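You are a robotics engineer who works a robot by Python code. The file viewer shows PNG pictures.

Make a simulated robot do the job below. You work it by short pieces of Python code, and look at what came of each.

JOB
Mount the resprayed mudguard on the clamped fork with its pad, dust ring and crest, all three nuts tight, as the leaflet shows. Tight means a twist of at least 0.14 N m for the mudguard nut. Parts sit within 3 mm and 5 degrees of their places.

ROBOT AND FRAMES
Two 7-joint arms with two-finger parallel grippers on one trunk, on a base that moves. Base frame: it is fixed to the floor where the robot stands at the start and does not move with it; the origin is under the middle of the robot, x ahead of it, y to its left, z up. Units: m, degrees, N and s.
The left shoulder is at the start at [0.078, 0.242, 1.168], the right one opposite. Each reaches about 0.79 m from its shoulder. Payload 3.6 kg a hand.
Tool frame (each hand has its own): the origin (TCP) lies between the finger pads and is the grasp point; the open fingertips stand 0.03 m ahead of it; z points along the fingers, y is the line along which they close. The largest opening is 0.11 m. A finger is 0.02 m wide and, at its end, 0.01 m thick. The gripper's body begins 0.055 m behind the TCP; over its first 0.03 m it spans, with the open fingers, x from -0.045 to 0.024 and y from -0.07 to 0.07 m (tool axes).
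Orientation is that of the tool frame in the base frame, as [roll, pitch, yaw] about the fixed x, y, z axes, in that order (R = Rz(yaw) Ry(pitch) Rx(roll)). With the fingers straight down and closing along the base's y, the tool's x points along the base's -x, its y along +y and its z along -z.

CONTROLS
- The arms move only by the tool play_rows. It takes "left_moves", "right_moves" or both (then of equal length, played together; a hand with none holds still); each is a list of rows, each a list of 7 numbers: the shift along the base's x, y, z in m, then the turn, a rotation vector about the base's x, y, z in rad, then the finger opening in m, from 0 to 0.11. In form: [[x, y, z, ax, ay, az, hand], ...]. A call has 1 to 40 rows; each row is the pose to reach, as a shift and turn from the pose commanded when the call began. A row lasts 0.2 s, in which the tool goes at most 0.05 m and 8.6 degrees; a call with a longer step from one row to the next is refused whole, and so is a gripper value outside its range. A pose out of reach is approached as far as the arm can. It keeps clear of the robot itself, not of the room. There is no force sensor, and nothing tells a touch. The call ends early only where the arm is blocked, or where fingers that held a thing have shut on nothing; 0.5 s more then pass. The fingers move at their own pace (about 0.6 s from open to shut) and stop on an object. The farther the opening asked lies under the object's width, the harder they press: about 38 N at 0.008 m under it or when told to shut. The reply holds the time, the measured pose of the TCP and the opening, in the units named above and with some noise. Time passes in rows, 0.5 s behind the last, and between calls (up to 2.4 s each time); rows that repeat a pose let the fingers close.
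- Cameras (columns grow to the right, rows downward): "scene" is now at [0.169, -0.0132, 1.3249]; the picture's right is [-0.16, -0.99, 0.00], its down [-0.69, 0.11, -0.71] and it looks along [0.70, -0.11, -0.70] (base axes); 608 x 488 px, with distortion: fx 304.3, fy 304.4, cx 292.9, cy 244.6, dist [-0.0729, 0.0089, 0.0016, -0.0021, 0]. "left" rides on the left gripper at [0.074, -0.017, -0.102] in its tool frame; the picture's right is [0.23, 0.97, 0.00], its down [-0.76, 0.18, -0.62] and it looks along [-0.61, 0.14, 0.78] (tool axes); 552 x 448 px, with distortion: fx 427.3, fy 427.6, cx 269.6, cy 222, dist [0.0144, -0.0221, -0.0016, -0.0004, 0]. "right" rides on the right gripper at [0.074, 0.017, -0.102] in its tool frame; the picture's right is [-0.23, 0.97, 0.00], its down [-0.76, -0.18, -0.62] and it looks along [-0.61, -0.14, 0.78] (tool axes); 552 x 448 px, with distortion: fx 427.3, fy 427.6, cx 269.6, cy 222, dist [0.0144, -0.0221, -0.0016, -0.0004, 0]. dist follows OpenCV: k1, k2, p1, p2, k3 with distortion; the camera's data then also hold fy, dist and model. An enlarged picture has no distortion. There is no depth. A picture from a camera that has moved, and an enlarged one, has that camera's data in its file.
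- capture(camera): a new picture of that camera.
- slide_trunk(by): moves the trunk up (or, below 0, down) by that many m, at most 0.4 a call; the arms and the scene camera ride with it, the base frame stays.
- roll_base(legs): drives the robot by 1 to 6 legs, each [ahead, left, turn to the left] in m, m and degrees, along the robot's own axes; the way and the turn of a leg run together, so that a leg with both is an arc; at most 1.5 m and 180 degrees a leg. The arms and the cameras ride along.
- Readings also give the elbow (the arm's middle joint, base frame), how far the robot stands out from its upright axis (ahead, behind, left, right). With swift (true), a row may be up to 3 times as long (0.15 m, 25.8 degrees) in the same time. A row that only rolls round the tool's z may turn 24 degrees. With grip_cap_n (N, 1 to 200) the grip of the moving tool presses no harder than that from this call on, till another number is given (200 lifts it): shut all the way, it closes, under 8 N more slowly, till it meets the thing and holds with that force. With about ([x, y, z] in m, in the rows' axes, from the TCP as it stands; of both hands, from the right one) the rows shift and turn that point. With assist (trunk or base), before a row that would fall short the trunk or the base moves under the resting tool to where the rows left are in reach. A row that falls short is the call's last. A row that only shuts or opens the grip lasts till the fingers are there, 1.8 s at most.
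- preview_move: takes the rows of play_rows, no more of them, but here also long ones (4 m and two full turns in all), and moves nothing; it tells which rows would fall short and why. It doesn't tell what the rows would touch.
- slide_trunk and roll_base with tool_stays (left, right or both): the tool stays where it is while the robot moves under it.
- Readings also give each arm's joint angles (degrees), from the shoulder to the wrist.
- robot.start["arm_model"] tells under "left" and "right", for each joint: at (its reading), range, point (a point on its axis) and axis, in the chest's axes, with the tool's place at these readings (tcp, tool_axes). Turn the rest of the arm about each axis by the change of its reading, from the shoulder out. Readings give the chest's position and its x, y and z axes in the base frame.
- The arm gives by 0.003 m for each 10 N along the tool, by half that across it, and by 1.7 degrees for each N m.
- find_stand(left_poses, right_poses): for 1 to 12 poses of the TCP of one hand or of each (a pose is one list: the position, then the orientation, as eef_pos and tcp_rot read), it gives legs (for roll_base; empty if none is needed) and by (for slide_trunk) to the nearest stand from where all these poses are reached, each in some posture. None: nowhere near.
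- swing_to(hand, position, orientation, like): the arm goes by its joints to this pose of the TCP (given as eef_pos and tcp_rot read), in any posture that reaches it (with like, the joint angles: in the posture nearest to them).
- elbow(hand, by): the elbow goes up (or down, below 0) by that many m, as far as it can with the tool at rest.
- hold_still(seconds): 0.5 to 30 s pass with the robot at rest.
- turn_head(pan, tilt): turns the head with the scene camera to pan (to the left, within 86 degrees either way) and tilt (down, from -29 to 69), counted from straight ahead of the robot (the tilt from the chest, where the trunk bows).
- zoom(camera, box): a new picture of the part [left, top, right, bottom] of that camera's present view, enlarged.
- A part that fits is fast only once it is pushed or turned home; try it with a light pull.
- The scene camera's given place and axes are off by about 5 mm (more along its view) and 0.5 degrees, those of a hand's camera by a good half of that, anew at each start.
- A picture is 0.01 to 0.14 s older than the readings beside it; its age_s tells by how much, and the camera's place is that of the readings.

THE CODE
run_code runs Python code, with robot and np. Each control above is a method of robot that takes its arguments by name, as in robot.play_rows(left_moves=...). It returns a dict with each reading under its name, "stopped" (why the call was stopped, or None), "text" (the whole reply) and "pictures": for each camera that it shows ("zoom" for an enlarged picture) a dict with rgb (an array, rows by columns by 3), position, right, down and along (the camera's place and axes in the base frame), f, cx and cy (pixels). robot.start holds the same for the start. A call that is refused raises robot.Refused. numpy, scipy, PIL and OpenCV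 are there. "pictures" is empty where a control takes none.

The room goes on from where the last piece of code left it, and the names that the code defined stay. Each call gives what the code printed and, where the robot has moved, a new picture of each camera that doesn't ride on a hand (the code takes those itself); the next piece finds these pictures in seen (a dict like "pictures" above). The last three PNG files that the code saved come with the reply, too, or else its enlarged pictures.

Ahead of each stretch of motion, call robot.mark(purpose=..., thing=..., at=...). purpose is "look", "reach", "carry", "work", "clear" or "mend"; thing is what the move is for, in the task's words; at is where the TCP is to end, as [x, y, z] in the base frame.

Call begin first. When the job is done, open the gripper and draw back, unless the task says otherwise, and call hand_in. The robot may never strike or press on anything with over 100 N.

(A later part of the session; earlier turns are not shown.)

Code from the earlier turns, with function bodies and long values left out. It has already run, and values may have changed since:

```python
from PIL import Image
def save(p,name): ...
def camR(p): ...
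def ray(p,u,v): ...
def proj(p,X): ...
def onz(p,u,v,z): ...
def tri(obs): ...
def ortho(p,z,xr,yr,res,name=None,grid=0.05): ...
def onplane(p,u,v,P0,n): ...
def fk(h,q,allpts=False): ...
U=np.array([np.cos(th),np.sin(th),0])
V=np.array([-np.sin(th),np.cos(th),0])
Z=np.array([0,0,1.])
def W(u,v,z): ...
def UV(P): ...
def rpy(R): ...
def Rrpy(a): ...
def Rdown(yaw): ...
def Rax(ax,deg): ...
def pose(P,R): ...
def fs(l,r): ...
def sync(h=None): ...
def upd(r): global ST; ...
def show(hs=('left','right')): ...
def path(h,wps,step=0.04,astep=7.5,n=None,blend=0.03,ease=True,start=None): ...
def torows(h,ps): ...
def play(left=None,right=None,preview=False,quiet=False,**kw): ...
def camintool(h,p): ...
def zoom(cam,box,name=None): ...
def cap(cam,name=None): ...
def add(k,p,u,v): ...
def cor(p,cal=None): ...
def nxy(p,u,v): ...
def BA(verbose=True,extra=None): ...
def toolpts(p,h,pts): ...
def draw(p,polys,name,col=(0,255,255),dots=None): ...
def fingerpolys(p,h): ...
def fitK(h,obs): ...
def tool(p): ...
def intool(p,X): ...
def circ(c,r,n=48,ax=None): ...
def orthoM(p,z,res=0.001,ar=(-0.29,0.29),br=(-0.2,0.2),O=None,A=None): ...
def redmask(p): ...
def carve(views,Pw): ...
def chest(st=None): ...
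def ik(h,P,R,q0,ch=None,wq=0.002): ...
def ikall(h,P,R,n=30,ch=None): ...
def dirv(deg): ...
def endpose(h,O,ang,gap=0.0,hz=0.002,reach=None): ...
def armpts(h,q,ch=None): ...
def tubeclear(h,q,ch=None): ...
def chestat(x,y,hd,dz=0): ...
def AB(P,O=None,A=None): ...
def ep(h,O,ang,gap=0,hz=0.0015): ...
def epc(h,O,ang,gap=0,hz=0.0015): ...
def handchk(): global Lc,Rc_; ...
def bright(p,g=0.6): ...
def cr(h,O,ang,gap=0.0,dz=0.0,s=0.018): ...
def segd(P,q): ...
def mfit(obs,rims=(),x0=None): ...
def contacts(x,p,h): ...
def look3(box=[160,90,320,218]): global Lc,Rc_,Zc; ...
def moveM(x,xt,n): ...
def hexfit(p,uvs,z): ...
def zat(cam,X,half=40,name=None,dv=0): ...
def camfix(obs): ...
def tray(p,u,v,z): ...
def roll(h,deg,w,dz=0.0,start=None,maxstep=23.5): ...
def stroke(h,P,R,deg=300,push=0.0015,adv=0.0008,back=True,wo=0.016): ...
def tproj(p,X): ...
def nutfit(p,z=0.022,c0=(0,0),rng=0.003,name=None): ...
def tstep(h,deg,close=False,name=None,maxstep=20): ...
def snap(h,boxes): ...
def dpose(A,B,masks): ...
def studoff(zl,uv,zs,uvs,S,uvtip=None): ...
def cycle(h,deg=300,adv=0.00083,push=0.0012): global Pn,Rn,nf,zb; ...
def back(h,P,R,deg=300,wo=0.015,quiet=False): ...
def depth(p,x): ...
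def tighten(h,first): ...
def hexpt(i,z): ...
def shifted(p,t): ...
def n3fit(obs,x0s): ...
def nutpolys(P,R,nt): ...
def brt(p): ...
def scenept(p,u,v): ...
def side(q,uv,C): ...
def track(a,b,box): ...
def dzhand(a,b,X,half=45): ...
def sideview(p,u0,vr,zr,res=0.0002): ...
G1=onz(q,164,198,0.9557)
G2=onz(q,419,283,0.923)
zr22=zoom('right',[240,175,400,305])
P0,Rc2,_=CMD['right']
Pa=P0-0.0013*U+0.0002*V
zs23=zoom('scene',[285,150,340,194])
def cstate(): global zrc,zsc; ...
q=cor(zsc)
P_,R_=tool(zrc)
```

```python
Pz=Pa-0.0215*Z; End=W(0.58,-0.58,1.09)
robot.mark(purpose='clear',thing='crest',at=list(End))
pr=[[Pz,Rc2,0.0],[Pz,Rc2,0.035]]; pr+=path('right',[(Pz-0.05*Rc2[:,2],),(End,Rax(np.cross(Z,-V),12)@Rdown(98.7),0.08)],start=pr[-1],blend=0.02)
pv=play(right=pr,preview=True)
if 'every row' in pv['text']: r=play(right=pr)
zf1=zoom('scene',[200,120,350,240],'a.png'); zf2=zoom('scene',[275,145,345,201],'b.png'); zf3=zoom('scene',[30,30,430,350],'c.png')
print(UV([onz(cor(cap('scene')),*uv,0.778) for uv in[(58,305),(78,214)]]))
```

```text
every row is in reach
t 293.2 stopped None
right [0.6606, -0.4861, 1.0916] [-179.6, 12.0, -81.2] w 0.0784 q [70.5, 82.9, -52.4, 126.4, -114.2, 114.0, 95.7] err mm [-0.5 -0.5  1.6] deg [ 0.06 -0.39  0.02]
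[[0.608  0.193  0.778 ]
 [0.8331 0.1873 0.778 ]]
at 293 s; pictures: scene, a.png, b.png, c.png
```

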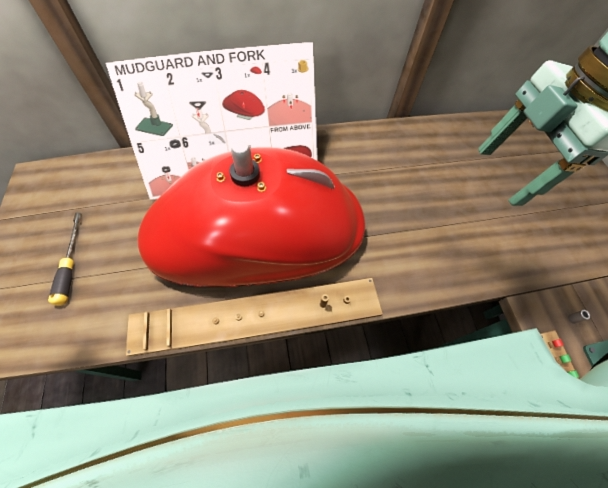

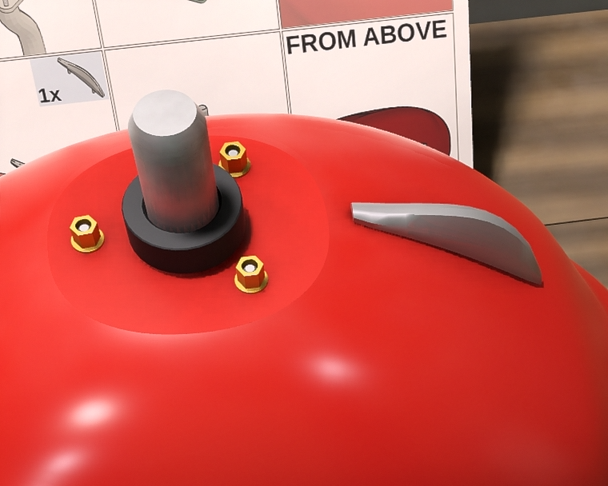

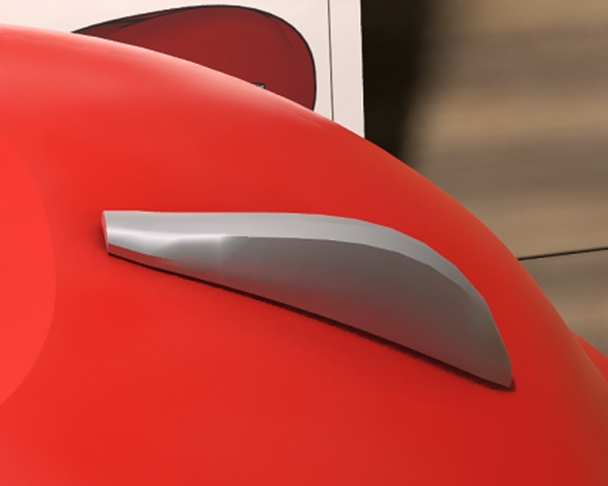

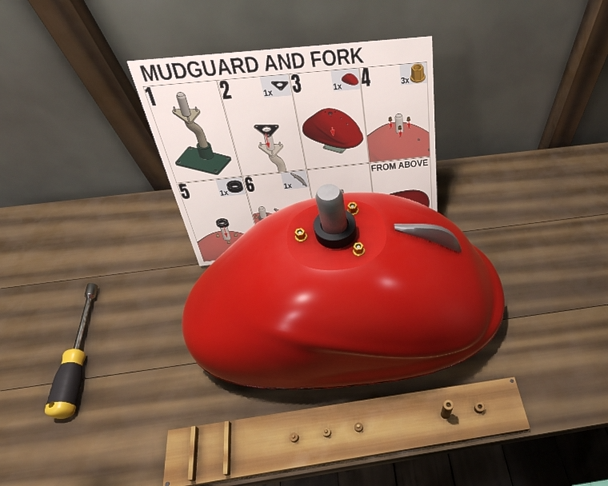

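Request:
hand_in()

```text
Handed in.
```

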